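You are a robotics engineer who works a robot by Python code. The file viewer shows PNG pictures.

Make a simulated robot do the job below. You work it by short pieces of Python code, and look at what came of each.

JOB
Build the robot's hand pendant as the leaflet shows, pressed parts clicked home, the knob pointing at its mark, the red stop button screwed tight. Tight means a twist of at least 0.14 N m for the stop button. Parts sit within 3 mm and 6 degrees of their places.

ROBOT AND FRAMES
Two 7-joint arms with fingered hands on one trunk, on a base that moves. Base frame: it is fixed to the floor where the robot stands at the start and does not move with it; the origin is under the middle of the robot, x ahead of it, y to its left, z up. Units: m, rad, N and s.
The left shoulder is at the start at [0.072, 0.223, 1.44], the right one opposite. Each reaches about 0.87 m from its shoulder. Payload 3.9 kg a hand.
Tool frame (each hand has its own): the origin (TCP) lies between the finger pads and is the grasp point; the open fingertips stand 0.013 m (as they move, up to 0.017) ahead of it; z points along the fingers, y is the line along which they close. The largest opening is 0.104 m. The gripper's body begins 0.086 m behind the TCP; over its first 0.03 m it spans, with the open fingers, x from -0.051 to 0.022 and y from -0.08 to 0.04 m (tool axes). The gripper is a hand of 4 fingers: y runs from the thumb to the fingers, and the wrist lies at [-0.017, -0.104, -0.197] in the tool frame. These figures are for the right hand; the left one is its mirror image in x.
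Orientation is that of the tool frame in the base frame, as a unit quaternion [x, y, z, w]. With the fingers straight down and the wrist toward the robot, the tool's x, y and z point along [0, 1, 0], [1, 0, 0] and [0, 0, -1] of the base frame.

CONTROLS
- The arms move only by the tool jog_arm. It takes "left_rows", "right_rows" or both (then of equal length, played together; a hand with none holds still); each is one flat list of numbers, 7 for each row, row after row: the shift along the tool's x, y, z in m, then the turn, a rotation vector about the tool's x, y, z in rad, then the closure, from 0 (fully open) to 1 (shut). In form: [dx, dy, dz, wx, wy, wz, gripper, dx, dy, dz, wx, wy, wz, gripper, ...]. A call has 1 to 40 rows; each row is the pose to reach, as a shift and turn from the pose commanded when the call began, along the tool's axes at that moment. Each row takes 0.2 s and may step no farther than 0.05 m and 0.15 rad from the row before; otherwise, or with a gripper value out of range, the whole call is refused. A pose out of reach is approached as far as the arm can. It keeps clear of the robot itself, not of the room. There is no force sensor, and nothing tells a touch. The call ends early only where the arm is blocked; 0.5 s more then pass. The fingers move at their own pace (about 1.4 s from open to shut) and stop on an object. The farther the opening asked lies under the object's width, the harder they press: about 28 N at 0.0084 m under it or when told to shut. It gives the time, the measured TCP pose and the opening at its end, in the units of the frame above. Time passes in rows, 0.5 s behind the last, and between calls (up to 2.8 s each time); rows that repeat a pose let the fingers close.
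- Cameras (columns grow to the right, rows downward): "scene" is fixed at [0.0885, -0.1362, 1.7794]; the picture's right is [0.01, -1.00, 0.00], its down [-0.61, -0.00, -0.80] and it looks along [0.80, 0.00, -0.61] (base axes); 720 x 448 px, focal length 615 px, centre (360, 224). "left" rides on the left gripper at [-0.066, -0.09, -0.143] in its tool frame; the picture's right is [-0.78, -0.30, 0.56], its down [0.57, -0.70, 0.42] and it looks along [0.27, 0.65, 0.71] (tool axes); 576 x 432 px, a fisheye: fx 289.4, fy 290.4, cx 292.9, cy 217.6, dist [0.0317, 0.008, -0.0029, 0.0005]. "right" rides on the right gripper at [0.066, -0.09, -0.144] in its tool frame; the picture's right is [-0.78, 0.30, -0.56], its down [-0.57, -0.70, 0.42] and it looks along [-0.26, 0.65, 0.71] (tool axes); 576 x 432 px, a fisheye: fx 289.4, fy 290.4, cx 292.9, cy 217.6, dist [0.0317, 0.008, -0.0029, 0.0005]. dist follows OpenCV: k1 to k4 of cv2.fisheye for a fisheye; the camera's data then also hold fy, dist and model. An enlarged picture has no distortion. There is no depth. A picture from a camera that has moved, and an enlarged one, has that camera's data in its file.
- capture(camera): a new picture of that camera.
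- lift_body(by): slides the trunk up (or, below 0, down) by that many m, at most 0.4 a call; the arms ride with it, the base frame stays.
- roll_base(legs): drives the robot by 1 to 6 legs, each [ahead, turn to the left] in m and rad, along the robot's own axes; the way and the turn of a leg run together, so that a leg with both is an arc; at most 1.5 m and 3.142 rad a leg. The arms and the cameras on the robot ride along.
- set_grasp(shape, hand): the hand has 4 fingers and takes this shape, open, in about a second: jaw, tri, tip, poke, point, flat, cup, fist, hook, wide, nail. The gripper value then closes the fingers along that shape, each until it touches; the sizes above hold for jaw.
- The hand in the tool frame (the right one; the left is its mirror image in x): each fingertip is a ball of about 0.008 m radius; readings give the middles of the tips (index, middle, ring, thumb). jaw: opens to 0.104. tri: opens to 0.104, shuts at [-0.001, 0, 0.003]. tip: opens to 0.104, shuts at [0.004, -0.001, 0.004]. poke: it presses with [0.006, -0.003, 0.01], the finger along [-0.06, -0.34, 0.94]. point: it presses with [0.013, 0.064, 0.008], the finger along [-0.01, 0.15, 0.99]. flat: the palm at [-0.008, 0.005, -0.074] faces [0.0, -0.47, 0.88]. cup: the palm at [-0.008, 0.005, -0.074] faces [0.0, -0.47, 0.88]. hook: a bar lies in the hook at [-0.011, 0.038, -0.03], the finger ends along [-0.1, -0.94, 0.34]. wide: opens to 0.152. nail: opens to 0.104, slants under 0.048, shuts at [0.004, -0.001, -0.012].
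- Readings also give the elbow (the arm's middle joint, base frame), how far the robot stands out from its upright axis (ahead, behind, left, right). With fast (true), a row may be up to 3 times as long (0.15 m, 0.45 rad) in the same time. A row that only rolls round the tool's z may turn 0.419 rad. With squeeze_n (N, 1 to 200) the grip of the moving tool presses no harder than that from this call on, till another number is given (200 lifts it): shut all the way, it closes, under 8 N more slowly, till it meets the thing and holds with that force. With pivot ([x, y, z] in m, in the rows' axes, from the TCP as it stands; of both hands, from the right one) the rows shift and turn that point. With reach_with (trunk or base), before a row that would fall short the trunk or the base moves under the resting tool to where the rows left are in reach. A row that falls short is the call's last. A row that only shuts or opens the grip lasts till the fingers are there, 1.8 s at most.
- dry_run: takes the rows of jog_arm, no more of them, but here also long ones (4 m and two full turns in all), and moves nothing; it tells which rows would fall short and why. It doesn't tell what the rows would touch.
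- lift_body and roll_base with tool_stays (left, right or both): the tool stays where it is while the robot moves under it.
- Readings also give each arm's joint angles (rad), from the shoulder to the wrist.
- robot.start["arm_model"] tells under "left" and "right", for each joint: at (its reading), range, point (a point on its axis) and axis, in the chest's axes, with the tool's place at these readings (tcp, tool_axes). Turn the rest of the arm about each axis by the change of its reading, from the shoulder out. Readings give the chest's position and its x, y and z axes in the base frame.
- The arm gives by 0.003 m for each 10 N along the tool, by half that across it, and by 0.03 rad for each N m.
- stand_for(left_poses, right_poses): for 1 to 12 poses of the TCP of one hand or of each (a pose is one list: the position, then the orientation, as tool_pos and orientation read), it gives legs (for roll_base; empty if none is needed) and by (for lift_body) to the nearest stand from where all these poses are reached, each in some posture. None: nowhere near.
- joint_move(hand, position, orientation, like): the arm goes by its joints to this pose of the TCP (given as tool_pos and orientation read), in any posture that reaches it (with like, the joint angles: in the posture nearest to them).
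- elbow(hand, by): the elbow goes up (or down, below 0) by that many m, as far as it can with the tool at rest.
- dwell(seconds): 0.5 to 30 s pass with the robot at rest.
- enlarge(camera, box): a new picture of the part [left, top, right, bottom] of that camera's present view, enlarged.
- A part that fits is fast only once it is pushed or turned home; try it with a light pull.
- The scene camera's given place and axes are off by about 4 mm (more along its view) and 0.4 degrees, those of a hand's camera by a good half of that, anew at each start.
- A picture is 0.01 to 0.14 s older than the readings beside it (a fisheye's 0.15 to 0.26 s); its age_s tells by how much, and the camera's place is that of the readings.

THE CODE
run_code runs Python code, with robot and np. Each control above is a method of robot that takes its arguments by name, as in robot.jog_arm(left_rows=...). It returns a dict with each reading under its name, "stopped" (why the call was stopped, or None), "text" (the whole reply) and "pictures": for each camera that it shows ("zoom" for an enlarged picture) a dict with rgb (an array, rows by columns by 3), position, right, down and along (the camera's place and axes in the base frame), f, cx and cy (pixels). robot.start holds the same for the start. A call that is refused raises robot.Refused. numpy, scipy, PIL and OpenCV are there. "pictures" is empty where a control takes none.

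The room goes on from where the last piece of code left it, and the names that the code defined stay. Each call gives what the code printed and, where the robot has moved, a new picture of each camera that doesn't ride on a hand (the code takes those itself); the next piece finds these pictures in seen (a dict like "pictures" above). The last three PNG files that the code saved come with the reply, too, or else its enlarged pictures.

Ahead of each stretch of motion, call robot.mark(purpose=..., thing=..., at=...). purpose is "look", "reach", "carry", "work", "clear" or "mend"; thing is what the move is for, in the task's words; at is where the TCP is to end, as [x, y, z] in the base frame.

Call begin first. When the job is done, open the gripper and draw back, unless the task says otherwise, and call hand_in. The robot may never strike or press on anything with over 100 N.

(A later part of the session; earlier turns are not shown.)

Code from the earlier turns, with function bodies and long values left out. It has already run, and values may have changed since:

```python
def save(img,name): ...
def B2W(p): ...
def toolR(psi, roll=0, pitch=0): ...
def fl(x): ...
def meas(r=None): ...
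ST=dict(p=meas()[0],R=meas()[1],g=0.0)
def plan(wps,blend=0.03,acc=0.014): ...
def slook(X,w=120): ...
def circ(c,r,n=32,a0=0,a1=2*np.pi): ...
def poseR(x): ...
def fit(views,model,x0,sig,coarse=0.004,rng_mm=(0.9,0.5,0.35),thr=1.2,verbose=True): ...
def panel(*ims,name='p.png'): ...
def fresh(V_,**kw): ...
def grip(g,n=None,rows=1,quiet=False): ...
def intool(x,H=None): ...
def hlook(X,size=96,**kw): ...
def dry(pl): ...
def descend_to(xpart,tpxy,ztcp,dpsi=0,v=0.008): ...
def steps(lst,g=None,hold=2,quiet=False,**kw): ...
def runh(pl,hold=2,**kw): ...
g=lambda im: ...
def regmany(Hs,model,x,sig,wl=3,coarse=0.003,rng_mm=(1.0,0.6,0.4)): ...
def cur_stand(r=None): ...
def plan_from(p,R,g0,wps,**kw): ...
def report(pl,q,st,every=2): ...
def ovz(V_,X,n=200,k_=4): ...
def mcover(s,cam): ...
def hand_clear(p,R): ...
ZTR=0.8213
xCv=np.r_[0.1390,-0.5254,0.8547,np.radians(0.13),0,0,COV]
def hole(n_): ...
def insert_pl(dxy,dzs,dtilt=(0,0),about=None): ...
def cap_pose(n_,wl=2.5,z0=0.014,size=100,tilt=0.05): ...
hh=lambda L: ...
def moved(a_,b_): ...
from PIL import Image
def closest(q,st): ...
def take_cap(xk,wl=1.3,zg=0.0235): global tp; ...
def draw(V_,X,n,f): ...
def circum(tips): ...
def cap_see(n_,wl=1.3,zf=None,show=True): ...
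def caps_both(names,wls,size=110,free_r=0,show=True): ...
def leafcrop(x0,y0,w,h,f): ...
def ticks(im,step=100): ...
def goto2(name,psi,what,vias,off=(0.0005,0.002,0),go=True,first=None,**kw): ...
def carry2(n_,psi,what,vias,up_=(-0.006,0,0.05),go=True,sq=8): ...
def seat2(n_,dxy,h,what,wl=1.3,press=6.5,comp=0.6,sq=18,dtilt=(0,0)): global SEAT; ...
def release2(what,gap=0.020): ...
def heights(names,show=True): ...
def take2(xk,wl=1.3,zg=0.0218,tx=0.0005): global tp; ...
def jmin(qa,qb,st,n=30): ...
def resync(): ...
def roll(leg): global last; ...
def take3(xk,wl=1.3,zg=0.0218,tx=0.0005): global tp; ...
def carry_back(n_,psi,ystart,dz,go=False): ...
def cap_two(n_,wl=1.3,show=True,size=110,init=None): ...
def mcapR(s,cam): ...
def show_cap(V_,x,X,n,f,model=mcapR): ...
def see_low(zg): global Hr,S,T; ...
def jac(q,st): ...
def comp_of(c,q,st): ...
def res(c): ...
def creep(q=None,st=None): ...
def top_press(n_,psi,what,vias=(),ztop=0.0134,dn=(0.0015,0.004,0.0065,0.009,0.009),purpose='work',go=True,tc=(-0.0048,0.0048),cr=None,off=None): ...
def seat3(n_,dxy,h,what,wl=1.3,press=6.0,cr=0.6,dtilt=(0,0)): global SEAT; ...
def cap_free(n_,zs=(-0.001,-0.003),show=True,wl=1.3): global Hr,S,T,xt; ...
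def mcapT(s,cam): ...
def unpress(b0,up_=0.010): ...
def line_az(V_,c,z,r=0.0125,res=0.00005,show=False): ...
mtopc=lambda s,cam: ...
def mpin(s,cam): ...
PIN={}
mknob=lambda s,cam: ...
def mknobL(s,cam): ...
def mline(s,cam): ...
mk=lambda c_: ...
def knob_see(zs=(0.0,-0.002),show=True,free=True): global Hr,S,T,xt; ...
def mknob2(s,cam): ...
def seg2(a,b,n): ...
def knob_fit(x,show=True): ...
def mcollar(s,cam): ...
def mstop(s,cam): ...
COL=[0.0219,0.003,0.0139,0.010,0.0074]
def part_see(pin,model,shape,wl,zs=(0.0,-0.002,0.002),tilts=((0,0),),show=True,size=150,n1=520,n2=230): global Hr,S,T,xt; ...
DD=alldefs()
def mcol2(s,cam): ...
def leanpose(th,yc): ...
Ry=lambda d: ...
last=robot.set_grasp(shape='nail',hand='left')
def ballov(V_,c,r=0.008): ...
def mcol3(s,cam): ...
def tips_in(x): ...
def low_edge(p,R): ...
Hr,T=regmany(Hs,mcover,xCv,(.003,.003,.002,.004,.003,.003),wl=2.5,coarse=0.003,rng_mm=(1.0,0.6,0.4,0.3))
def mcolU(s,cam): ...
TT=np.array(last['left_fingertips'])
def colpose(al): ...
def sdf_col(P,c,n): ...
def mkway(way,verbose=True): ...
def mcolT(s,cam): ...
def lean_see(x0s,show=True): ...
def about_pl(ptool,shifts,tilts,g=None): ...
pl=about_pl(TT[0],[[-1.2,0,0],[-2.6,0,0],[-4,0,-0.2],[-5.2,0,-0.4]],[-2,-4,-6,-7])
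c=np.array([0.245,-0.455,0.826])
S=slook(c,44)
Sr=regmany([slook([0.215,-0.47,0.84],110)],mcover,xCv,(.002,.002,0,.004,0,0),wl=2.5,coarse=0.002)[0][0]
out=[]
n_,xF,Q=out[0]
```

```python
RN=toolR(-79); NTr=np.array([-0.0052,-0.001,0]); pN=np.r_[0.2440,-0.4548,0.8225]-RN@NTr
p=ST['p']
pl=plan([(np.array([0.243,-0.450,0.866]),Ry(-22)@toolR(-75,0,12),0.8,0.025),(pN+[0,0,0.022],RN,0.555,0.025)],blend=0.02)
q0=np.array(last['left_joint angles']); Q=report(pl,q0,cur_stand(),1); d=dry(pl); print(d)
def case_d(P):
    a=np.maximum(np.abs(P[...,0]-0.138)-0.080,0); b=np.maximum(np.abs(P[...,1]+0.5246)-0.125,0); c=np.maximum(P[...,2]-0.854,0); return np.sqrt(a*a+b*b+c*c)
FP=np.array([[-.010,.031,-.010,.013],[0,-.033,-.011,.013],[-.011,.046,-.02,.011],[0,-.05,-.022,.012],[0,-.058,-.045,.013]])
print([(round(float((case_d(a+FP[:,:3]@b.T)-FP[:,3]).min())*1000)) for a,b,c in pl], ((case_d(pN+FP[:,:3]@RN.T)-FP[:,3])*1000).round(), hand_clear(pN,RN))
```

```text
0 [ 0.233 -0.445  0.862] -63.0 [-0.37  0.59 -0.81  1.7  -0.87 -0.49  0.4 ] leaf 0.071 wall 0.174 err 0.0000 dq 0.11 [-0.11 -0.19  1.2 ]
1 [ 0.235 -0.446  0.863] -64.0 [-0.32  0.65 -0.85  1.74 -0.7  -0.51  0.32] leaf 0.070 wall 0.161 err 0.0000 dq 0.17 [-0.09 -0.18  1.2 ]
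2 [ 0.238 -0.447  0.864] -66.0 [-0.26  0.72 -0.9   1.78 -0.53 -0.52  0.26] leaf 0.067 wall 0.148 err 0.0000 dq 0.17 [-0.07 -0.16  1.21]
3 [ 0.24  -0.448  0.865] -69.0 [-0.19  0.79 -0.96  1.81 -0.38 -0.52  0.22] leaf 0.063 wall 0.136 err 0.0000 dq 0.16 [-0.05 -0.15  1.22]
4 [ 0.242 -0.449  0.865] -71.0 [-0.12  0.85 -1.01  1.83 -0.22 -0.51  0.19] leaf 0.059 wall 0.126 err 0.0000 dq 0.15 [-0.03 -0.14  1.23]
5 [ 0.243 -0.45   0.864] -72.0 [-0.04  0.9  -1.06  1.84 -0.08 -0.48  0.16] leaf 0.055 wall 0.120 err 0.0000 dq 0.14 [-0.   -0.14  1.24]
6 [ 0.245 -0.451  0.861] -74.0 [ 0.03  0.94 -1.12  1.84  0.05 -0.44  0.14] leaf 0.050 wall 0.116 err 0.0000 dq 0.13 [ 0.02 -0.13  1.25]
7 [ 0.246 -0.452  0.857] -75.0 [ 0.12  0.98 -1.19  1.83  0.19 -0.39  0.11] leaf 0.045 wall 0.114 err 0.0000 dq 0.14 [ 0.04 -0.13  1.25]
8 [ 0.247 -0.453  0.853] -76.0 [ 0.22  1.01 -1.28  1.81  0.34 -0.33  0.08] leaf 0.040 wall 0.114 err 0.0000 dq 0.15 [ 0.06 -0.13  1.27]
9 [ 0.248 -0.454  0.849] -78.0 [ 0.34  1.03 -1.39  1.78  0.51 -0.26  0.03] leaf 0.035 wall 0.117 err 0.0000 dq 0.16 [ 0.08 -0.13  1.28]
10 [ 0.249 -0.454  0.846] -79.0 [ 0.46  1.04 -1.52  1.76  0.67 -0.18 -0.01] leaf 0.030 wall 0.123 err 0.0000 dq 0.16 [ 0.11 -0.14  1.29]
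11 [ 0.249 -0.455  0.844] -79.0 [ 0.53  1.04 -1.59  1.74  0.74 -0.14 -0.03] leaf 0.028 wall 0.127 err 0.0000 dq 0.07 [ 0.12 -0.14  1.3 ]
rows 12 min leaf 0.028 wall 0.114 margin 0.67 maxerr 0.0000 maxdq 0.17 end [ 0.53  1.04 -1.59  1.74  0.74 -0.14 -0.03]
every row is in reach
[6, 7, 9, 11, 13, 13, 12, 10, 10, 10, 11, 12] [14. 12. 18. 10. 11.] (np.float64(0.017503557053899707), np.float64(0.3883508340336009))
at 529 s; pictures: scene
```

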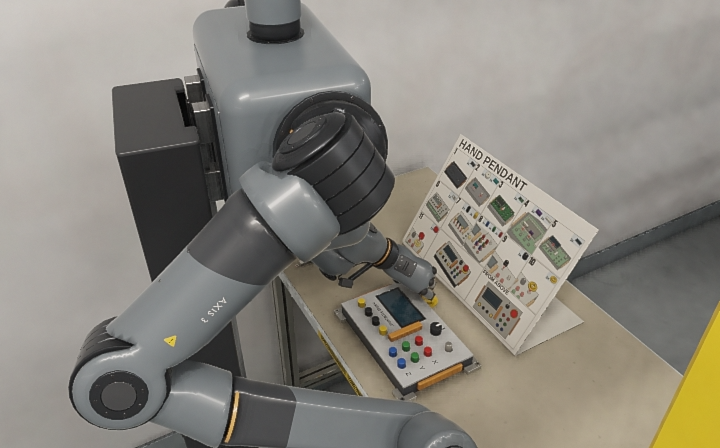

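```python
RN=toolR(-73); pN=np.r_[0.2440,-0.4548,0.8225]-RN@NTr
pl=plan([(np.array([0.243,-0.450,0.866]),Ry(-22)@toolR(-72,0,12),0.75,0.03),(pN+[0,0,0.020],RN,0.555,0.03)],blend=0.02)
Q=report(pl+plan_from(pl[-1],[(pN,RN,0.555,0.008)]) if False else pl,q0,cur_stand(),0); d=dry(pl); print(d); assert d.startswith('every')
print(((case_d(pN+FP[:,:3]@RN.T)-FP[:,3])*1000).round(), hand_clear(pN,RN))
robot.mark(purpose='reach',thing='yellow collar',at=fl(B2W(pN)))
runh(pl,hold=2)
c=np.array([0.2445,-0.454,0.825]); H=hlook(c,130); S=slook(c,50)
Q=[fresh(H,wl=0.8)]; xF2=fit(Q,mcollar,np.r_[0.2445,-0.455,ZTR-0.0005,0,0,0,COL],[.004,.004,0,0,0,0]+[0]*5,coarse=0.004,rng_mm=(1.5,1,0.6,0.4))
panel(ovz(Q[0],xF2[:3],576,1),g(S['rgb'])); print(intool(xF2)[0]*1000)
```

```text
rows 10 min leaf 0.025 wall 0.115 margin 0.68 maxerr 0.0000 maxdq 0.20 end [ 0.37  1.02 -1.42  1.74  0.6  -0.2   0.08]
every row is in reach
[18.  9. 23.  5.  7.] (np.float64(0.014772210343907084), np.float64(0.3968032272390199))
t 531.7 stop None | meas [ 248.9 -454.3  842.5] [-73.3   0.   -0.1] | cmd [ 249.3 -454.2  842.5] [-73.   0.   0.] | gap 0.0467 | elbow [ 0.093 -0.136  1.277] chest z 1.4364 
  q [0.372, 1.026, -1.429, 1.742, 0.585, -0.199, 0.087] tips [[-9.5, 31.0, -12.0], [11.5, -3.1, -46.5], [30.8, -6.9, -54.6], [0.1, -31.6, -12.9]]
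fit [ 242.9  -455.09  820.8 ] deg [0. 0. 0.] shape [21.9  3.  13.9 10.   7.4] ['85/124 0.11mm']
[-5.9914 -0.9973 21.6937]
at 532 s; pictures: scene, p.png
```

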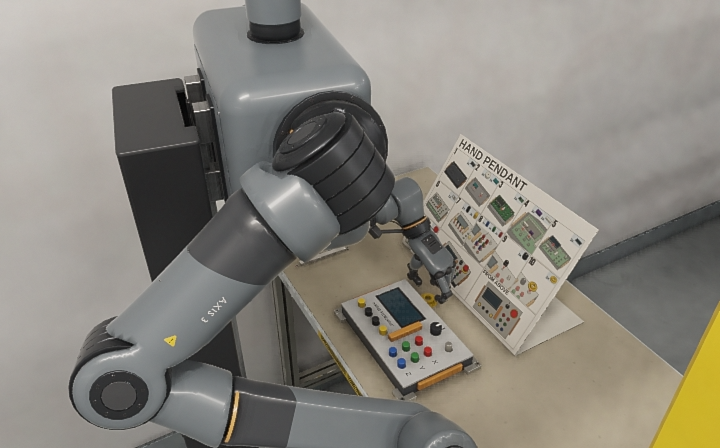

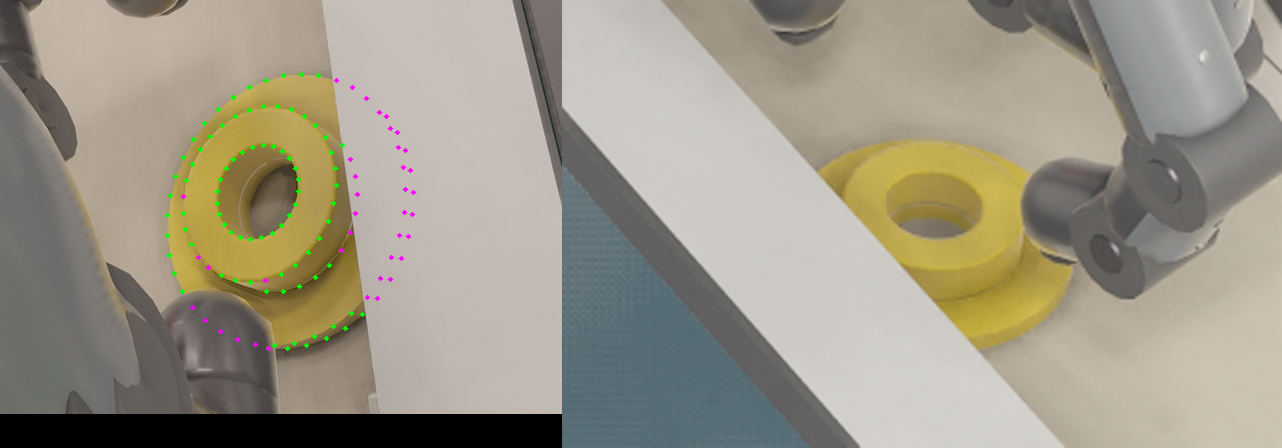

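```python
pl=descend_to(xF2,(-0.0054,-0.0006),0.8212,v=0.006); print([round(a[0][2]*1000,1) for a in pl])
runh(pl,hold=2)
H=hlook(c+[0,0,0.004],130); S=slook(c+[0,0,0.004],50)
Q=[fresh(H,wl=0.8)]; xF3=fit(Q,mcollar,xF2,[.004,.004,0,0,0,0]+[0]*5,coarse=0.003,rng_mm=(1.5,1,0.6,0.4))
panel(g(H['rgb']),g(S['rgb'])); print(intool(xF3)[0]*1000); tips_in(xF3)
```

```text
[np.float64(833.0), np.float64(826.9), np.float64(821.2)]
t 532.9 stop None | meas [ 248.3 -455.   821.3] [-73.3   0.   -0.1] | cmd [ 248.6 -454.1  821.2] [-73.   0.   0.] | gap 0.0464 | elbow [ 0.094 -0.147  1.267] chest z 1.4364 
  q [0.368, 0.97, -1.445, 1.658, 0.59, -0.166, 0.07] tips [[-9.5, 31.0, -12.0], [11.5, -3.1, -46.5], [30.8, -6.9, -54.6], [0.1, -31.6, -12.9]]
fit [ 243.37 -454.44  820.8 ] deg [0. 0. 0.] shape [21.9  3.  13.9 10.   7.4] ['58/124 0.12mm']
[-4.5574 -1.928   0.493 ]
0 ball [  4.7 -32.9  12.6] r 33.3 nail [  3.4 -28.6   1. ] r 28.9
3 ball [-4.1 29.8 13.3] r 30.1 nail [-2.8 25.5  1.8] r 25.6
at 533 s; pictures: scene, p.png
```

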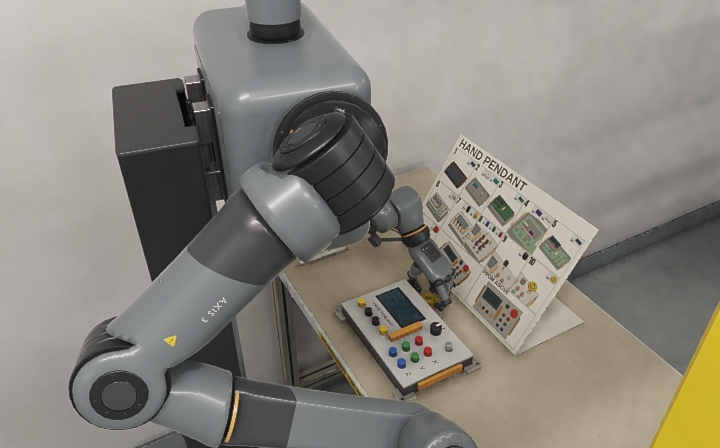

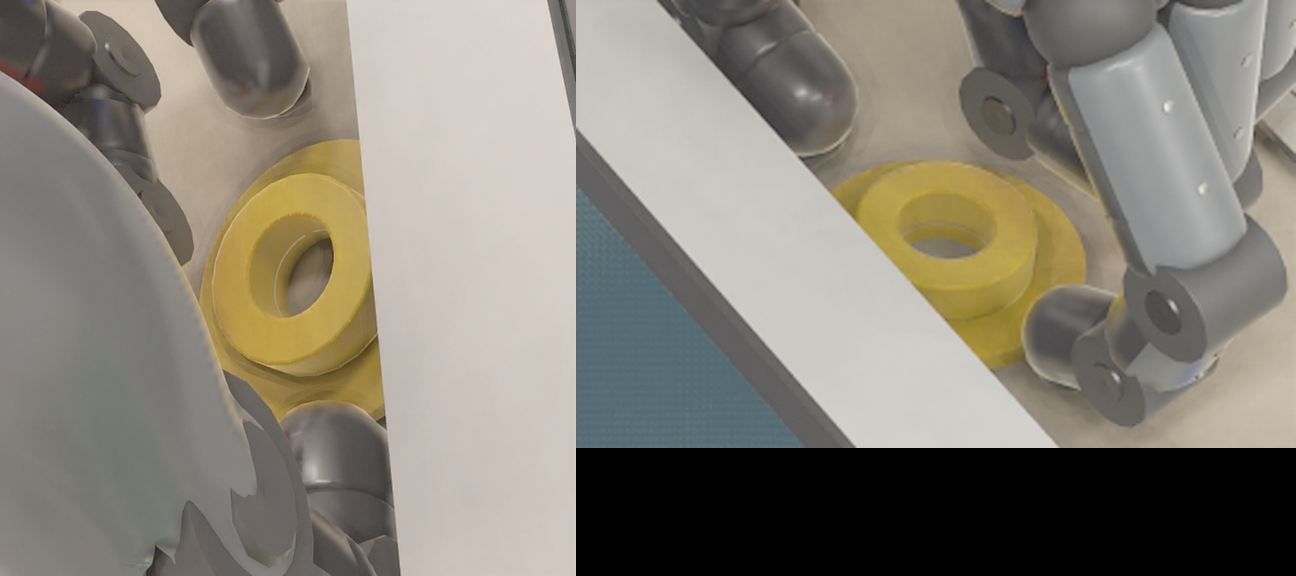

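```python
steps([[0.2,0.4,-1.5],[0.3,0.7,-3.0]],hold=2)
H=hlook(c+[0,0,0.004],130); S=slook(c+[0,0,0.004],50)
Q=[fresh(H,wl=0.8)]; xF3=fit(Q,mcollar,xF3,[.004,.004,0,0,0,0]+[0]*5,coarse=0.003,rng_mm=(1.5,1,0.6,0.4))
panel(g(H['rgb']),g(S['rgb'])); print(intool(xF3)[0]*1000); tips_in(xF3)
```

```text
t 533.8 stop None | meas [ 249.2 -454.3  817.9] [-73.2   0.2   0.1] | cmd [ 248.9 -453.4  818.2] [-73.   0.   0.] | gap 0.0464 | elbow [ 0.095 -0.148  1.267] chest z 1.4364 
  q [0.377, 0.962, -1.454, 1.644, 0.597, -0.161, 0.066] tips [[-9.5, 31.0, -12.0], [11.5, -3.1, -46.5], [30.8, -6.9, -54.6], [0.1, -31.6, -12.9]]
fit [ 242.86 -454.32  820.8 ] deg [0. 0. 0.] shape [21.9  3.  13.9 10.   7.4] ['41/124 0.12mm']
[-6.0613 -1.8648 -2.9197]
0 ball [  6.2 -32.5   9. ] r 33.1 nail [  4.9 -28.1  -2.5] r 28.6
3 ball [-2.7 30.2 10. ] r 30.3 nail [-1.4 25.9 -1.5] r 26.0
at 534 s; pictures: scene, p.png
```

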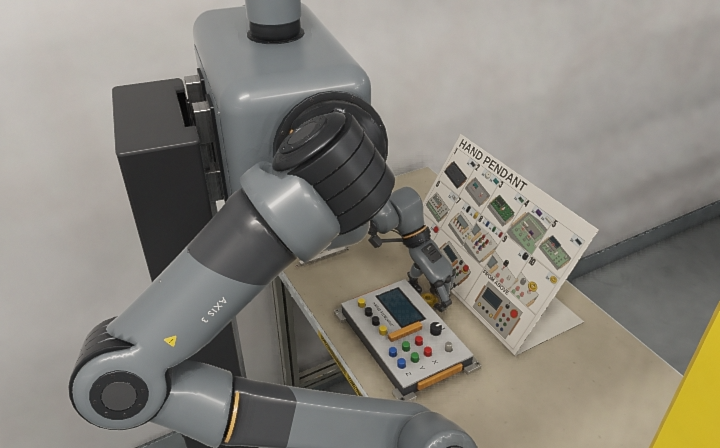

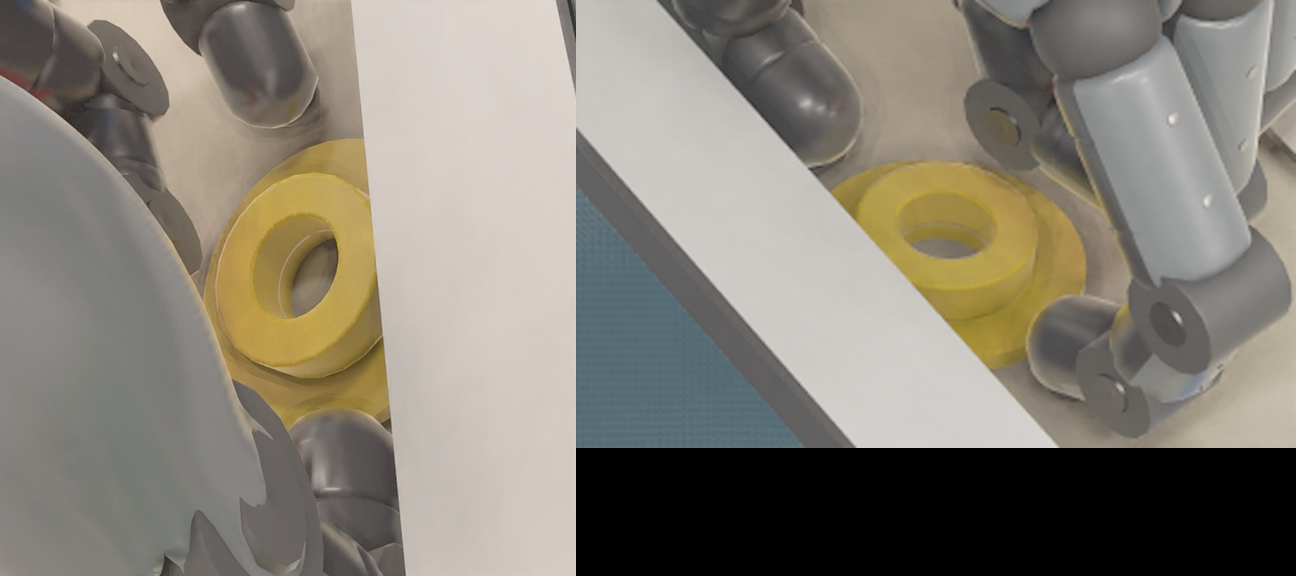

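```python
steps([[-0.4,0.3,-1.2],[-0.6,0.4,-2.2]],hold=2)
H=hlook(c+[0,0,0.004],130); S=slook(c+[0,0,0.004],50)
panel(g(H['rgb']),g(S['rgb'])); tips_in(xF3)
```

```text
t 534.8 stop None | meas [ 250.2 -454.1  817.5] [-73.3   0.2   0.2] | cmd [ 248.3 -453.   816. ] [-73.   0.   0.] | gap 0.0456 | elbow [ 0.096 -0.149  1.265] chest z 1.4364 
  q [0.379, 0.962, -1.457, 1.641, 0.597, -0.161, 0.065] tips [[-9.5, 31.0, -12.0], [11.5, -3.1, -46.5], [30.8, -6.9, -54.6], [0.1, -31.6, -12.9]]
0 ball [  7.2 -32.3   8.6] r 33.1 nail [  5.9 -27.9  -2.9] r 28.5
3 ball [-1.6 30.4  9.7] r 30.5 nail [-0.3 26.2 -1.8] r 26.2
at 535 s; pictures: scene, p.png
```

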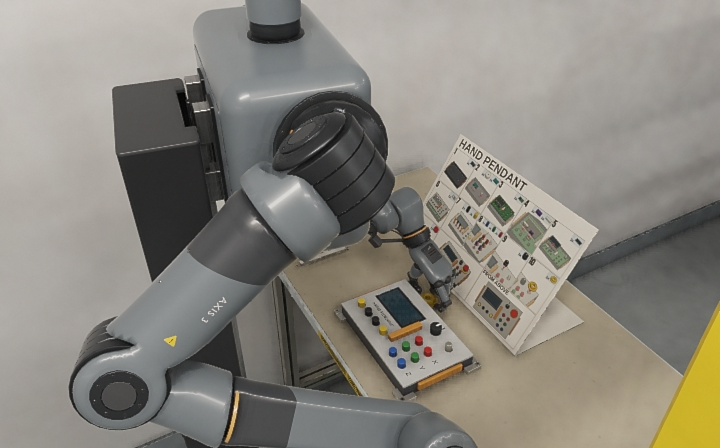

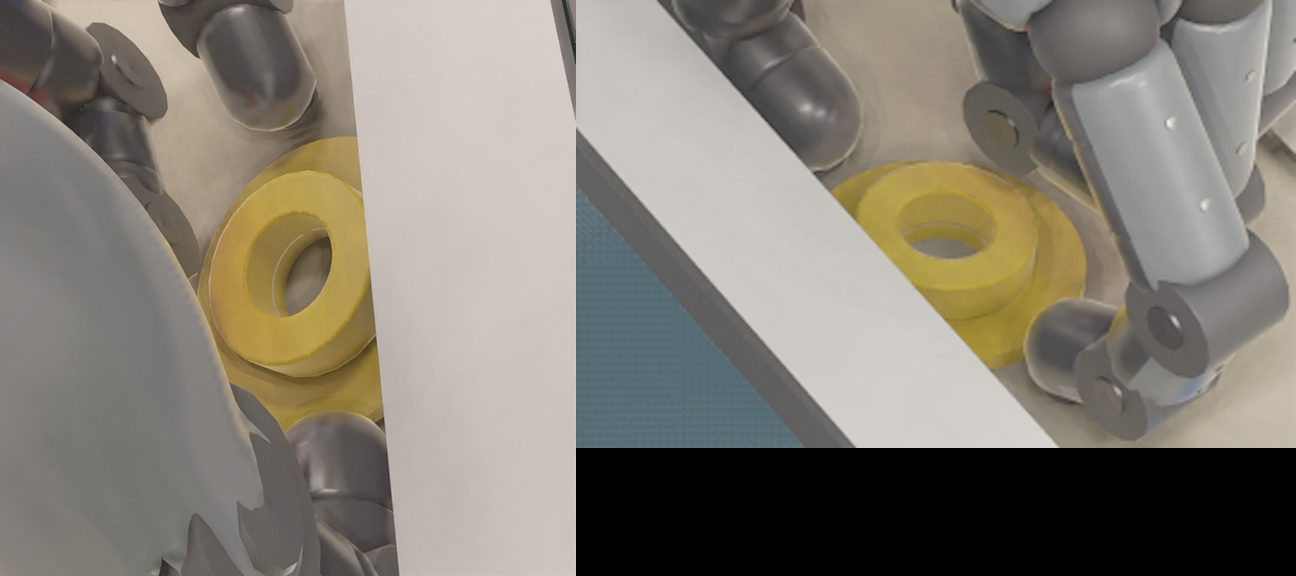

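```python
grip(1.0,5,rows=3)
H=hlook(c+[0,0,0.004],130); S=slook(c+[0,0,0.004],50)
Q=[fresh(H,wl=0.8),fresh(S,wl=0.8)]; xF4=fit(Q[:1],mcollar,xF3,[.004,.004,0.0,0,0.05,0.05]+[0]*5,coarse=0.003,rng_mm=(1.5,1,0.6,0.4))
panel(g(H['rgb']),g(S['rgb'])); print(intool(xF4)[0]*1000); tips_in(xF4)
```

```text
t 536.4 stop None | meas [ 249.6 -453.9  817.1] [-73.3   0.2   0.1] | cmd [ 248.3 -453.   816. ] [-73.   0.   0.] | gap 0.0364 | elbow [ 0.096 -0.151  1.263] chest z 1.4364 
  q [0.375, 0.962, -1.457, 1.639, 0.597, -0.155, 0.065] tips [[-8.8, 23.9, -12.4], [10.8, -3.2, -53.2], [29.3, -7.3, -60.3], [1.6, -29.0, -13.2]]
fit [ 243.97 -453.62  820.8 ] deg [0.   0.04 0.71] shape [21.9  3.  13.9 10.   7.4] ['59/124 0.11mm']
[-5.2959 -1.8638 -3.7168]
0 ball [  3.9 -25.7   8.7] r 26.0 nail [  2.8 -21.4  -2.8] r 21.6
3 ball [-1.3 28.   9.5] r 28.0 nail [ 0.1 23.7 -2. ] r 23.7
at 536 s; pictures: scene, p.png
```

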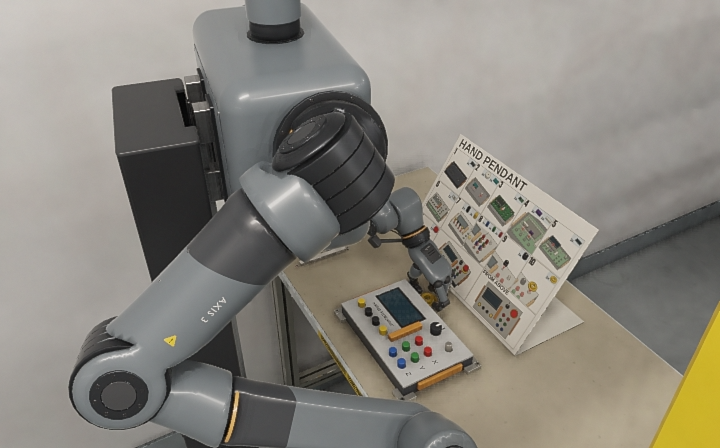

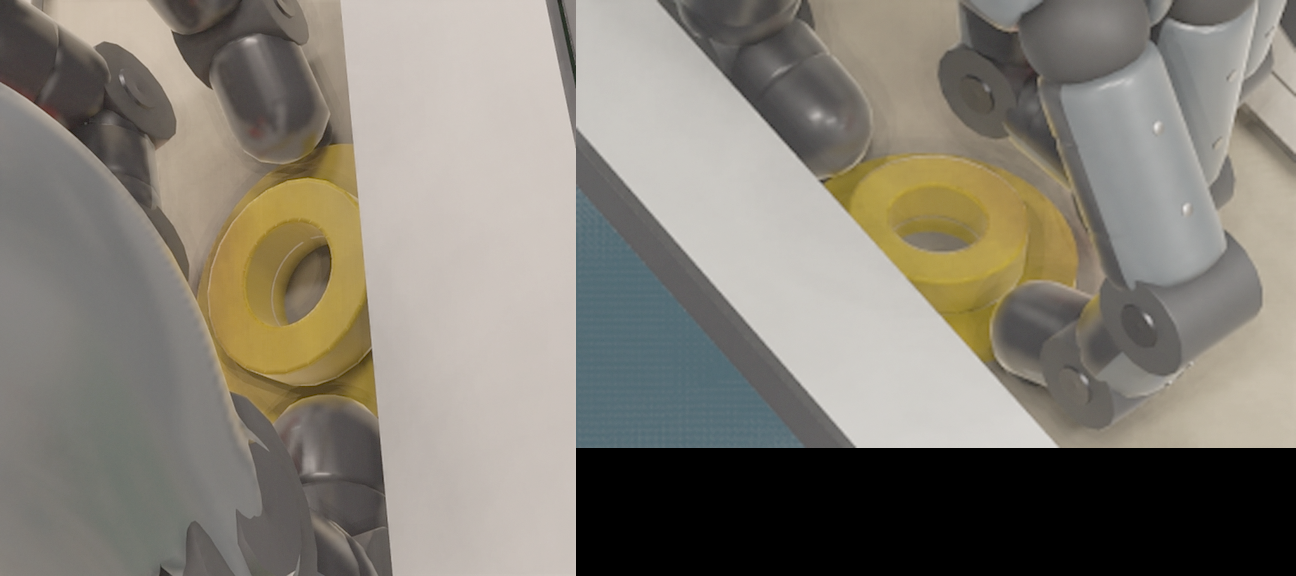

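```python
robot.mark(purpose='carry',thing='yellow collar',at=fl(B2W([0.187,-0.611,0.856])))
steps([[0.5,0,2],[1,0,6],[1.5,0,12]],hold=3)
p,R=meas(); cc=p+R@np.array([-0.0053,-0.0019,-0.003])
H=hlook(cc+[0,0,0.004],130); S=slook(cc+[0,0,0.004],50)
Q=[fresh(H,wl=0.8)]; xH=fit(Q,mcollar,np.r_[cc,0,0,0,COL],[.003,.003,0.002,0,0.1,0.1]+[0]*5,coarse=0.003,rng_mm=(1.5,1,0.6,0.4))
panel(g(H['rgb']),g(S['rgb'])); print(intool(xH)[0]*1000); tips_in(xH)
```

```text
t 537.7 stop None | meas [ 248.8 -453.9  826.9] [-72.7   0.1   0.1] | cmd [ 249.8 -453.   828. ] [-73.   0.   0.] | gap 0.036 | elbow [ 0.093 -0.147  1.269] chest z 1.4364 
  q [0.367, 0.986, -1.436, 1.681, 0.588, -0.178, 0.079] tips [[-9.1, 24.9, -11.0], [10.8, -3.2, -53.2], [30.1, -4.6, -60.2], [0.0, -28.3, -13.0]]
fit [ 244.49 -454.55  829.24] deg [ 0.    0.35 -0.68] shape [21.9  3.  13.9 10.   7.4] ['80/124 0.09mm']
[-4.2901 -0.6417 -2.3443]
0 ball [  3.1 -25.8   8.7] r 26.0 nail [  1.6 -21.5  -2.8] r 21.6
3 ball [-4.  27.7 10.6] r 28.0 nail [-2.8 23.4 -0.9] r 23.6
at 538 s; pictures: scene, p.png
```

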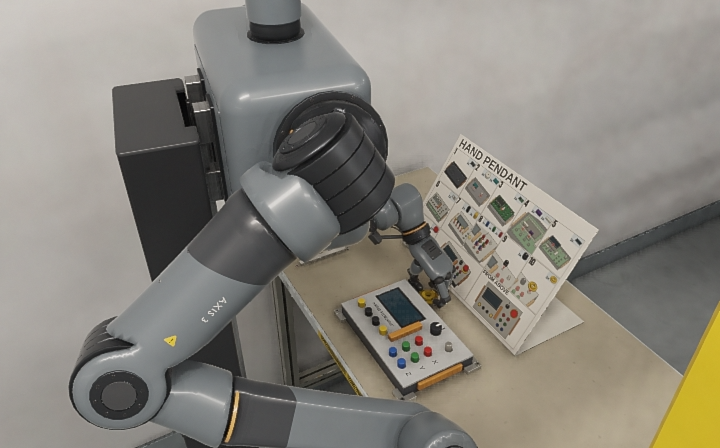

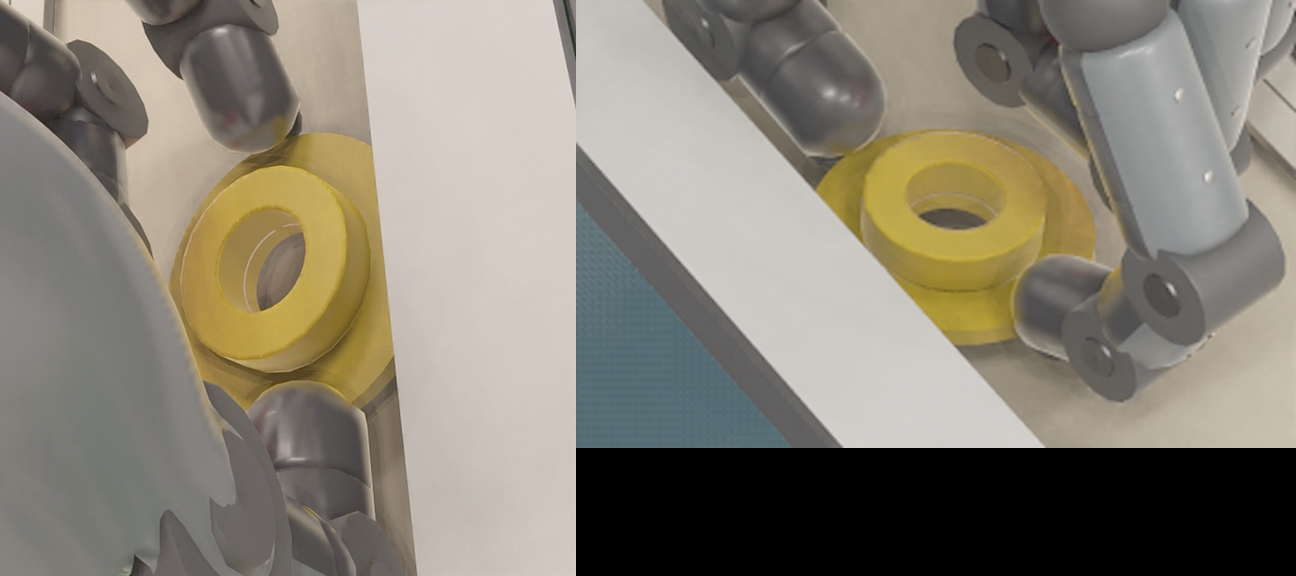

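```python
tp=np.array([-0.0043,-0.0007,-0.0024]); RS=toolR(-52)
xt=PIN['stud'][:3]; print(xt)
tgt=np.r_[xt[0]-0.0008,xt[1]-0.0012,0.8537+0.0164+0.007]-RS@tp
p=ST['p']
pl=plan([(p+[0.002,-0.012,0.022],toolR(-73),1,0.010),([0.243,-0.535,0.880],toolR(-70),1,0.02),([0.205,-0.598,0.882],toolR(-57),1,0.02),(tgt,RS,1,0.012)],blend=0.025,acc=0.006)
q0=np.array(last['left_joint angles']); Q=report(pl,q0,cur_stand(),2); d=dry(pl); print(d); assert d.startswith('every')
cc=np.array([a+b@tp for a,b,_ in pl]); print(np.c_[cc[:,0]-0.0219-0.218,cc[:,2]-0.854].round(3).tolist())
runh(pl,hold=2)
```

```text
[ 0.1834 -0.6139  0.8547]
0 [ 0.25  -0.457  0.835] -73.0 [ 0.38  1.   -1.44  1.71  0.59 -0.19  0.09] leaf 0.020 wall 0.126 err 0.0000 dq 0.03 [ 0.09 -0.14  1.27]
2 [ 0.251 -0.469  0.851] -73.0 [ 0.37  1.01 -1.41  1.76  0.57 -0.24  0.11] leaf 0.027 wall 0.124 err 0.0000 dq 0.03 [ 0.09 -0.14  1.28]
4 [ 0.247 -0.499  0.865] -72.0 [ 0.33  0.96 -1.33  1.81  0.49 -0.35  0.17] leaf 0.037 wall 0.131 err 0.0000 dq 0.06 [ 0.09 -0.15  1.26]
6 [ 0.24  -0.535  0.878] -69.0 [ 0.27  0.87 -1.26  1.84  0.39 -0.47  0.25] leaf 0.049 wall 0.144 err 0.0000 dq 0.06 [ 0.07 -0.16  1.24]
8 [ 0.223 -0.569  0.881] -63.0 [ 0.15  0.74 -1.18  1.84  0.19 -0.59  0.37] leaf 0.063 wall 0.165 err 0.0000 dq 0.11 [ 0.04 -0.18  1.21]
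10 [ 0.205 -0.597  0.881] -57.0 [ 0.05  0.61 -1.14  1.82  0.01 -0.68  0.47] leaf 0.079 wall 0.190 err 0.0000 dq 0.08 [ 0.01 -0.21  1.19]
12 [ 0.19  -0.61   0.876] -53.0 [-0.02  0.53 -1.12  1.79 -0.11 -0.71  0.54] leaf 0.089 wall 0.206 err 0.0000 dq 0.06 [-0.01 -0.22  1.17]
13 [ 0.186 -0.613  0.875] -52.0 [-0.04  0.51 -1.12  1.78 -0.15 -0.71  0.56] leaf 0.092 wall 0.210 err 0.0000 dq 0.03 [-0.02 -0.23  1.17]
rows 14 min leaf 0.020 wall 0.124 margin 0.67 maxerr 0.0000 maxdq 0.11 end [-0.04  0.51 -1.12  1.78 -0.15 -0.71  0.56]
every row is in reach
[[0.006, -0.016], [0.007, -0.008], [0.007, -0.001], [0.005, 0.006], [0.003, 0.013], [0.001, 0.021], [-0.004, 0.026], [-0.012, 0.029], [-0.021, 0.029], [-0.031, 0.03], [-0.039, 0.03], [-0.046, 0.027], [-0.054, 0.025], [-0.057, 0.023]]
t 541.0 stop None | meas [ 186.7 -614.5  874.4] [-51.8   0.5  -0.1] | cmd [ 186.4 -613.   874.7] [-52.   0.   0.] | gap 0.036 | elbow [-0.025 -0.229  1.172] chest z 1.4364 
  q [-0.049, 0.503, -1.11, 1.773, -0.162, -0.716, 0.553] tips [[-9.1, 24.9, -11.0], [10.8, -3.2, -53.2], [30.1, -4.6, -60.2], [0.0, -28.3, -13.0]]
at 541 s; pictures: scene
```

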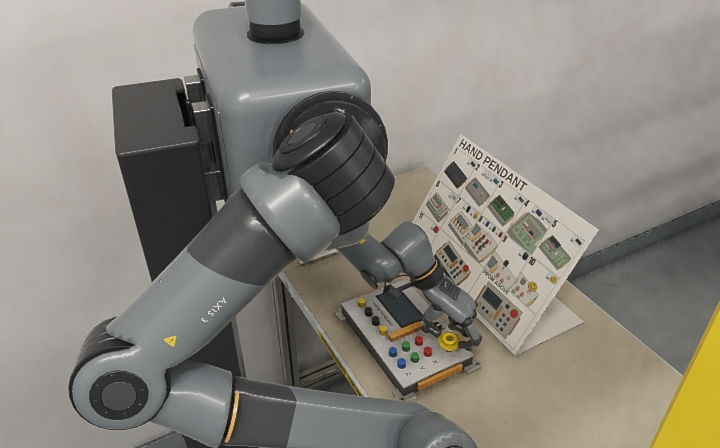

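```python
print(last['left_finger_gap'])
x=part_see('stud',mcollar,COL,0.8,size=150,n1=520,n2=230)
```

```text
0.036
fit [ 137.92 -526.52  855.8 ] deg [-0.01 -0.06  0.06] shape [159.8  249.7   23.9   54.8   60.11 112.15   8.55   8.     3.99] ['26/340 0.07mm', '39/340 0.11mm', '37/340 0.11mm']
fit [ 138.21 -524.66  854.7 ] deg [0.09 0.   0.  ] shape [159.8  249.7   23.9   54.8   60.11 112.15   8.55   8.     3.99] ['133/340 0.16mm']
prior [-0.19 -0.8  20.91]
  foot [-0.28 -1.42 20.69] tilt [ 2.2 -3.1] [103, 36]
  foot [-1.59 -0.83 22.5 ] tilt [ 2.9 -2.2] [90, 41]
  foot [-1.6  -0.83 22.51] tilt [ 2.9 -2.2] [88, 39]
at 541 s; pictures: p.png
```

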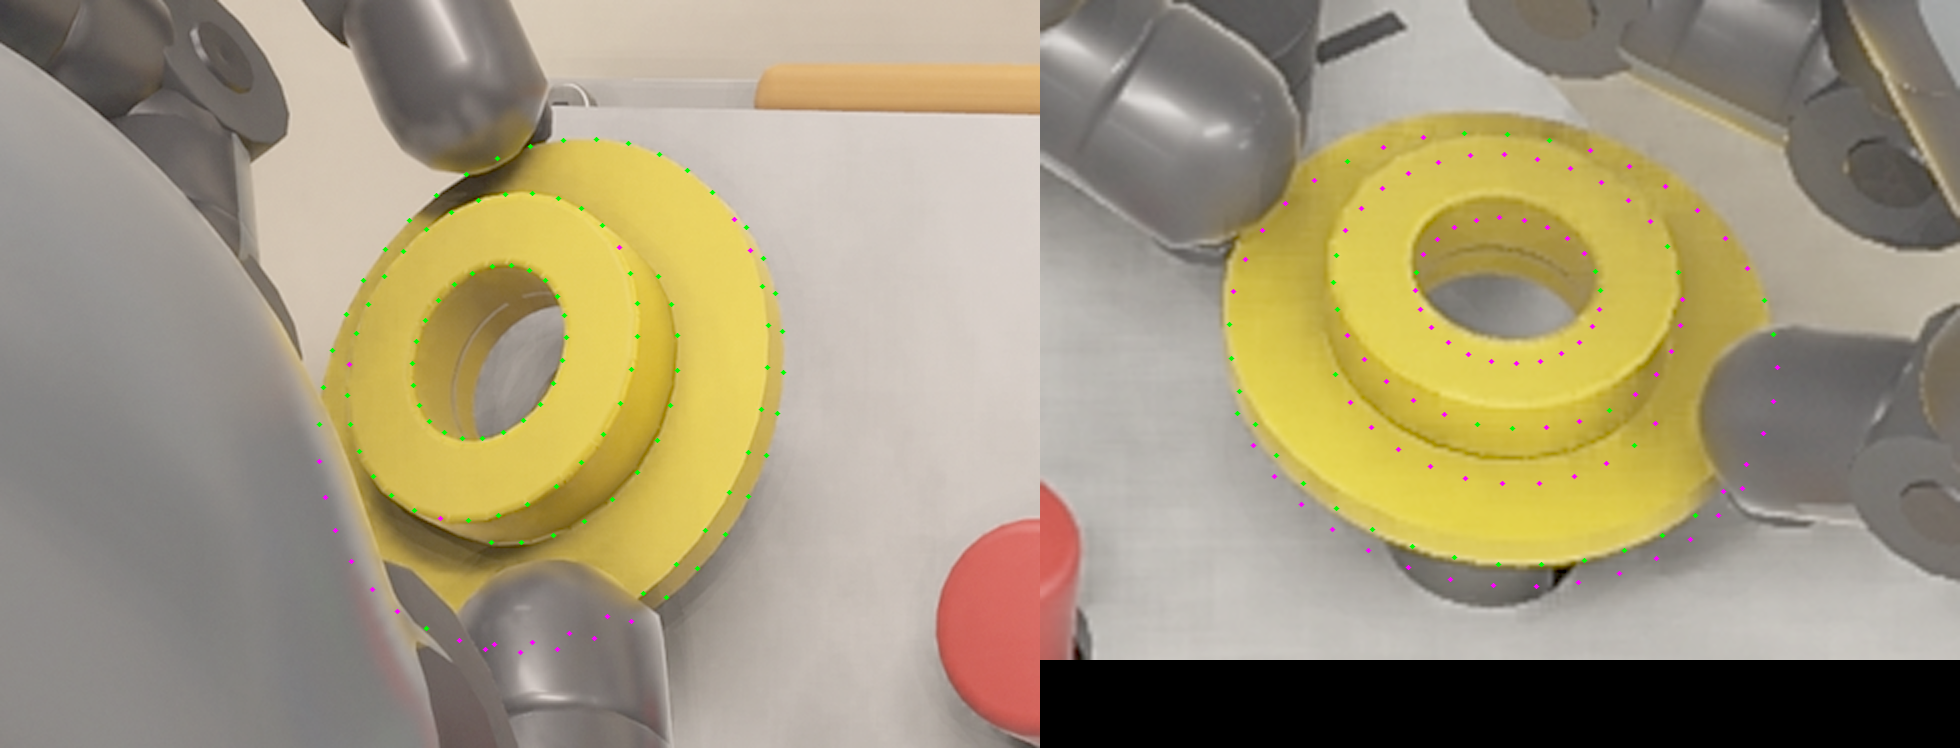

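```python
def part_see2(pin,model,shape,wl,zs=(0,),zc=0.8535,size=150,n1=520,n2=230,show=True,tl=(0,0)):
    global Hr,S,T,xt
    xt=PIN[pin][:3].copy(); p,R=meas(); xc=p+R@tp
    Hs=[hlook(xc+[0,0.0,0.004],size),hlook(hole('yR')+[0.0,0.0,0],130),hlook(hole('s4')+[0.01,-0.02,0],150),hlook(hole('zR')+[-0.01,-0.01,0],130)]
    Hr,T=regmany(Hs,mcover,xCv,(.003,.003,.002,.004,.002,.002),wl=2.5,coarse=0.004,rng_mm=(1.0,0.6,0.4,0.3))
    S=regmany([slook(xt+[-0.02,0.0,0])],mcover,xCv,(.001,.001,0,.002,0,0),wl=2.5,coarse=0.001)[0][0]
    x0=T(np.r_[xc,0,0,0,shape]); x0[3:6]=np.radians([0,*tl]); out=[]; print('prior',((x0[:3]-xt)*1000).round(2))
    x0=fit([fresh(Hr[0],wl=wl)],model,x0,[.003,.003,0,0,.08,.08]+[0]*len(shape),coarse=0.002,rng_mm=(1.5,1.0,0.6,0.4),verbose=False)
    rd=x0[:3]-Hr[0]['position']; rd/=rd[2]
    for dz in zs:
        Q=[fresh(Hr[0],wl=wl),fresh(S,wl=wl)]; x=fit(Q,model,x0+np.r_[rd*dz,0,0,0,np.zeros(len(shape))],[.003,.003,.003,0,.08,.08]+[0]*len(shape),coarse=0,rng_mm=(1.2,0.8,0.6,0.4),verbose=False); n=[int(q['ov'][-1][1].sum()) for q in Q]
        out.append((sum(n),x,Q,n))
    out.sort(key=lambda t:-t[0])
    for _,x,Q,n in out[:3]: print('  foot',((x[:3]-xt)*1000).round(2),'tilt',np.degrees(x[4:6]).round(1),n)
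    _,x,Q,n=out[0]
    if show: panel(ovz(Q[0],x[:3]+[0,0,0.004],n1,2),ovz(Q[1],x[:3]+[0,0,0.004],n2,4))
    return x
x=part_see2('stud',mcollar,COL,0.8,zs=(0,0.001,0.002,0.003,0.004))
```

```text
fit [ 137.99 -526.56  855.58] deg [-0.03 -0.05 -0.01] shape [159.8  249.7   23.9   54.8   60.11 112.15   8.55   8.     3.99] ['24/340 0.06mm', '37/340 0.10mm', '39/340 0.12mm', '37/340 0.09mm']
fit [ 138.21 -524.66  854.7 ] deg [0.1 0.  0. ] shape [159.8  249.7   23.9   54.8   60.11 112.15   8.55   8.     3.99] ['136/340 0.17mm']
prior [-0.2  -0.73 21.09]
  foot [-1.58 -0.78 22.65] tilt [ 2.8 -2.1] [88, 49]
  foot [-1.54 -0.8  22.6 ] tilt [ 2.8 -2.1] [89, 47]
  foot [-1.56 -0.79 22.62] tilt [ 2.8 -2.1] [88, 47]
at 541 s; pictures: p.png
```

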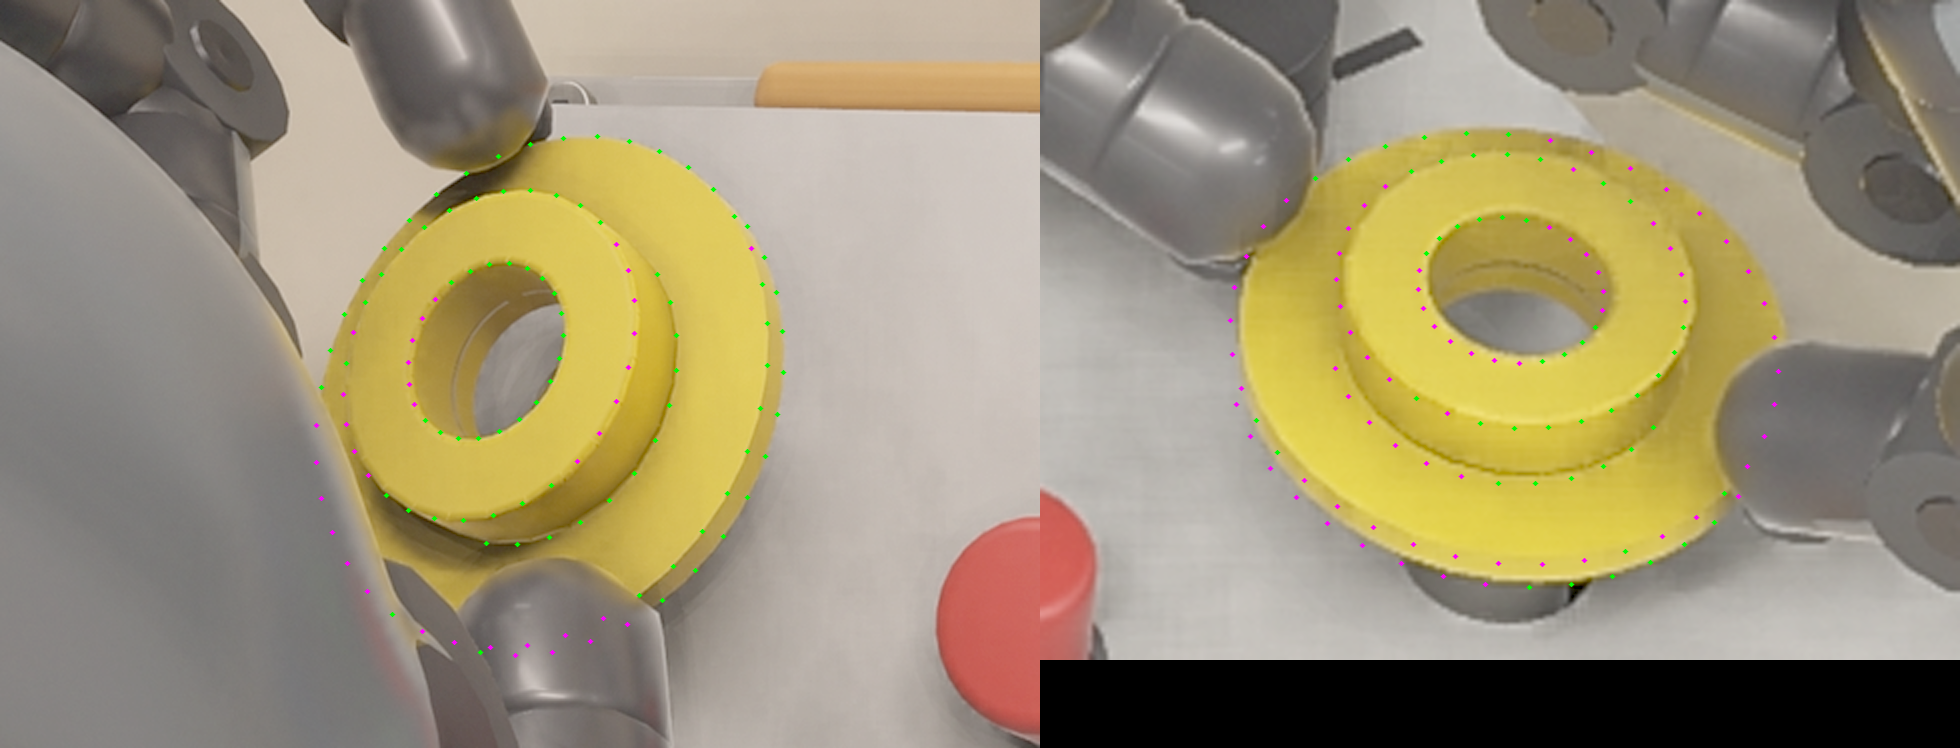

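```python
runh(insert_pl((0.9,0.8),[-2.5,-6,-9,-12,-14],dtilt=(-1.8,1.6)),hold=2)
x=part_see2('stud',mcollar,COL,0.8,zs=(0,0.001,0.002,0.003))
```

```text
t 542.7 stop None | meas [ 185.5 -614.2  860.1] [-51.8  -2.2  -0.5] | cmd [ 187.3 -612.3  860.5] [-52.   -2.4  -0.4] | gap 0.0364 | elbow [-0.02 -0.23  1.17] chest z 1.4364 
  q [-0.04, 0.504, -1.107, 1.73, -0.108, -0.651, 0.548] tips [[-9.1, 24.9, -11.0], [10.8, -3.2, -53.2], [30.1, -4.6, -60.2], [0.0, -28.3, -13.0]]
fit [ 136.85 -527.03  853.89] deg [0.05 0.31 0.07] shape [159.8  249.7   23.9   54.8   60.11 112.15   8.55   8.     3.99] ['29/340 0.08mm', '39/340 0.10mm', '54/340 0.12mm', '43/340 0.13mm']
fit [ 138.2  -524.65  854.7 ] deg [0.09 0.   0.  ] shape [159.8  249.7   23.9   54.8   60.11 112.15   8.55   8.     3.99] ['137/340 0.17mm']
prior [-0.3   0.15  9.31]
  foot [-0.16  0.35  9.05] tilt [ 0.5 -1.2] [103, 112]
  foot [-0.16  0.36  9.05] tilt [ 0.5 -1.2] [103, 112]
  foot [-0.16  0.36  9.05] tilt [ 0.5 -1.2] [103, 112]
at 543 s; pictures: scene, p.png
```

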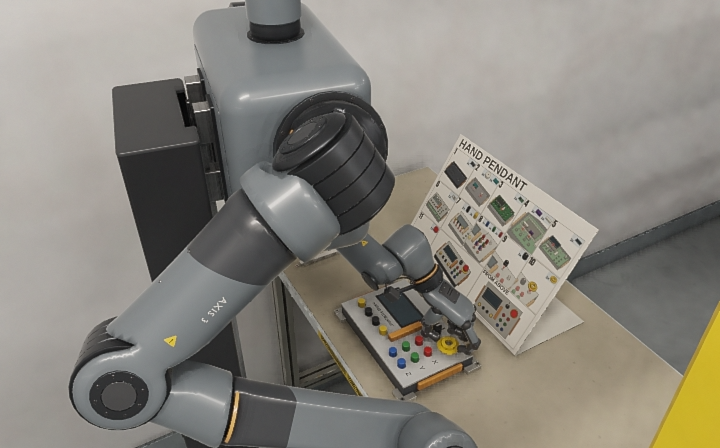

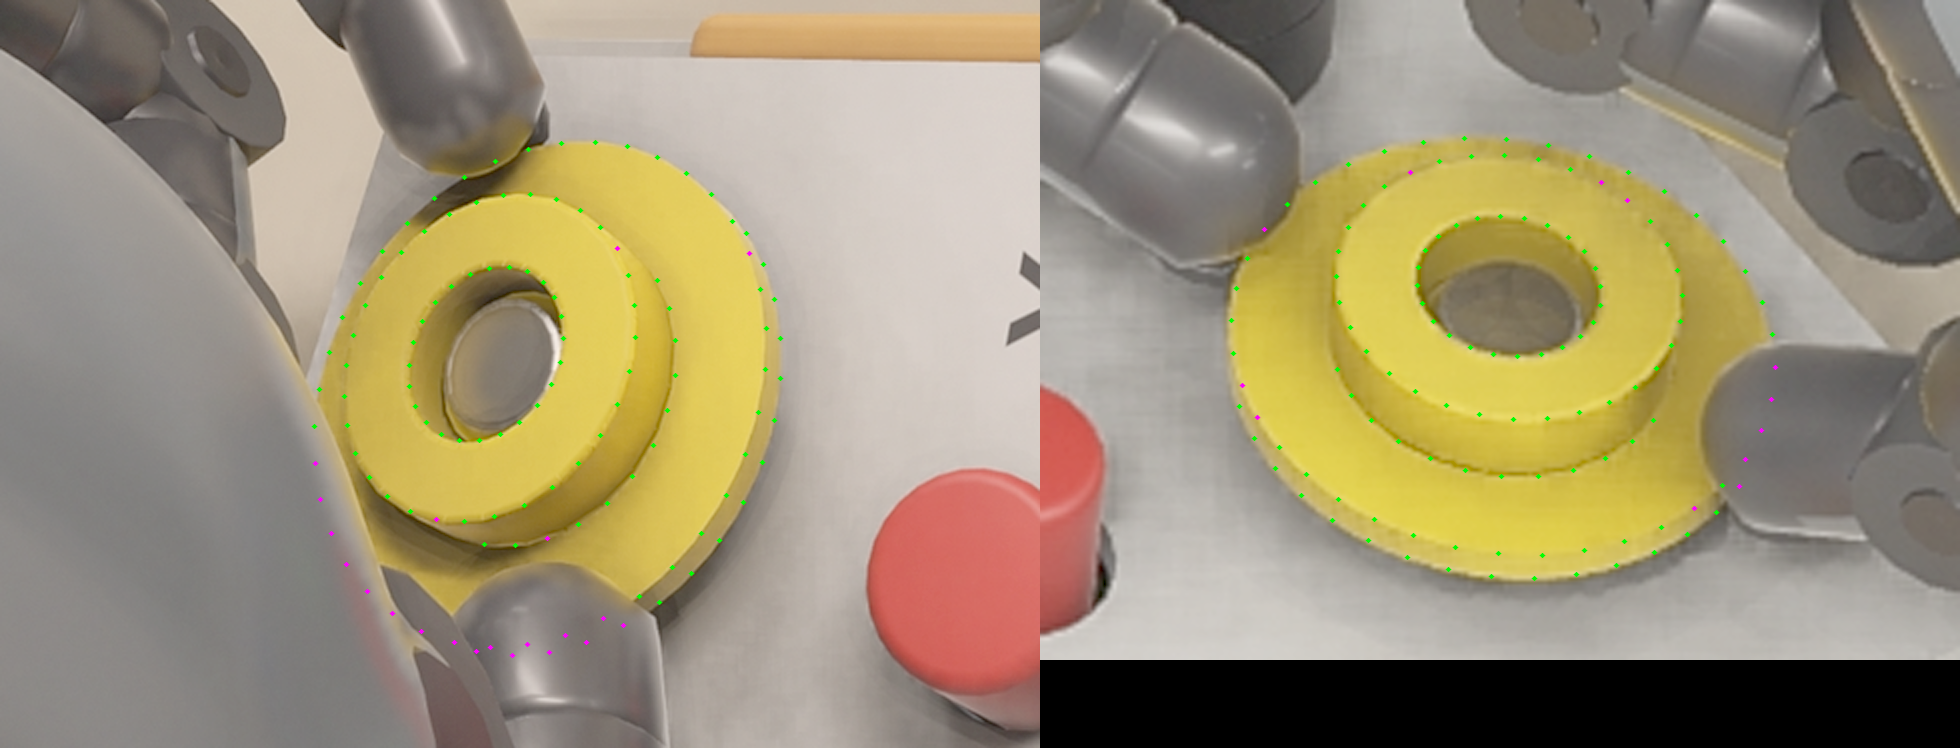

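```python
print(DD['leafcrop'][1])
im=Image.open('leaf.png'); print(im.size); im2=Image.open('leaf_again.png'); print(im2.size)
save(np.array(im.convert('RGB').resize((1400,int(1400*im.size[1]/im.size[0])))),'a.png')
```

```text
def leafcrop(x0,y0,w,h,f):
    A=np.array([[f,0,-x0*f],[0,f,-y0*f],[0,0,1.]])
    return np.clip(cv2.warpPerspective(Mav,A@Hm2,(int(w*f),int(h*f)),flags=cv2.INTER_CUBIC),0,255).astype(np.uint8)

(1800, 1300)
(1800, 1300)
at 543 s; pictures: a.png
```

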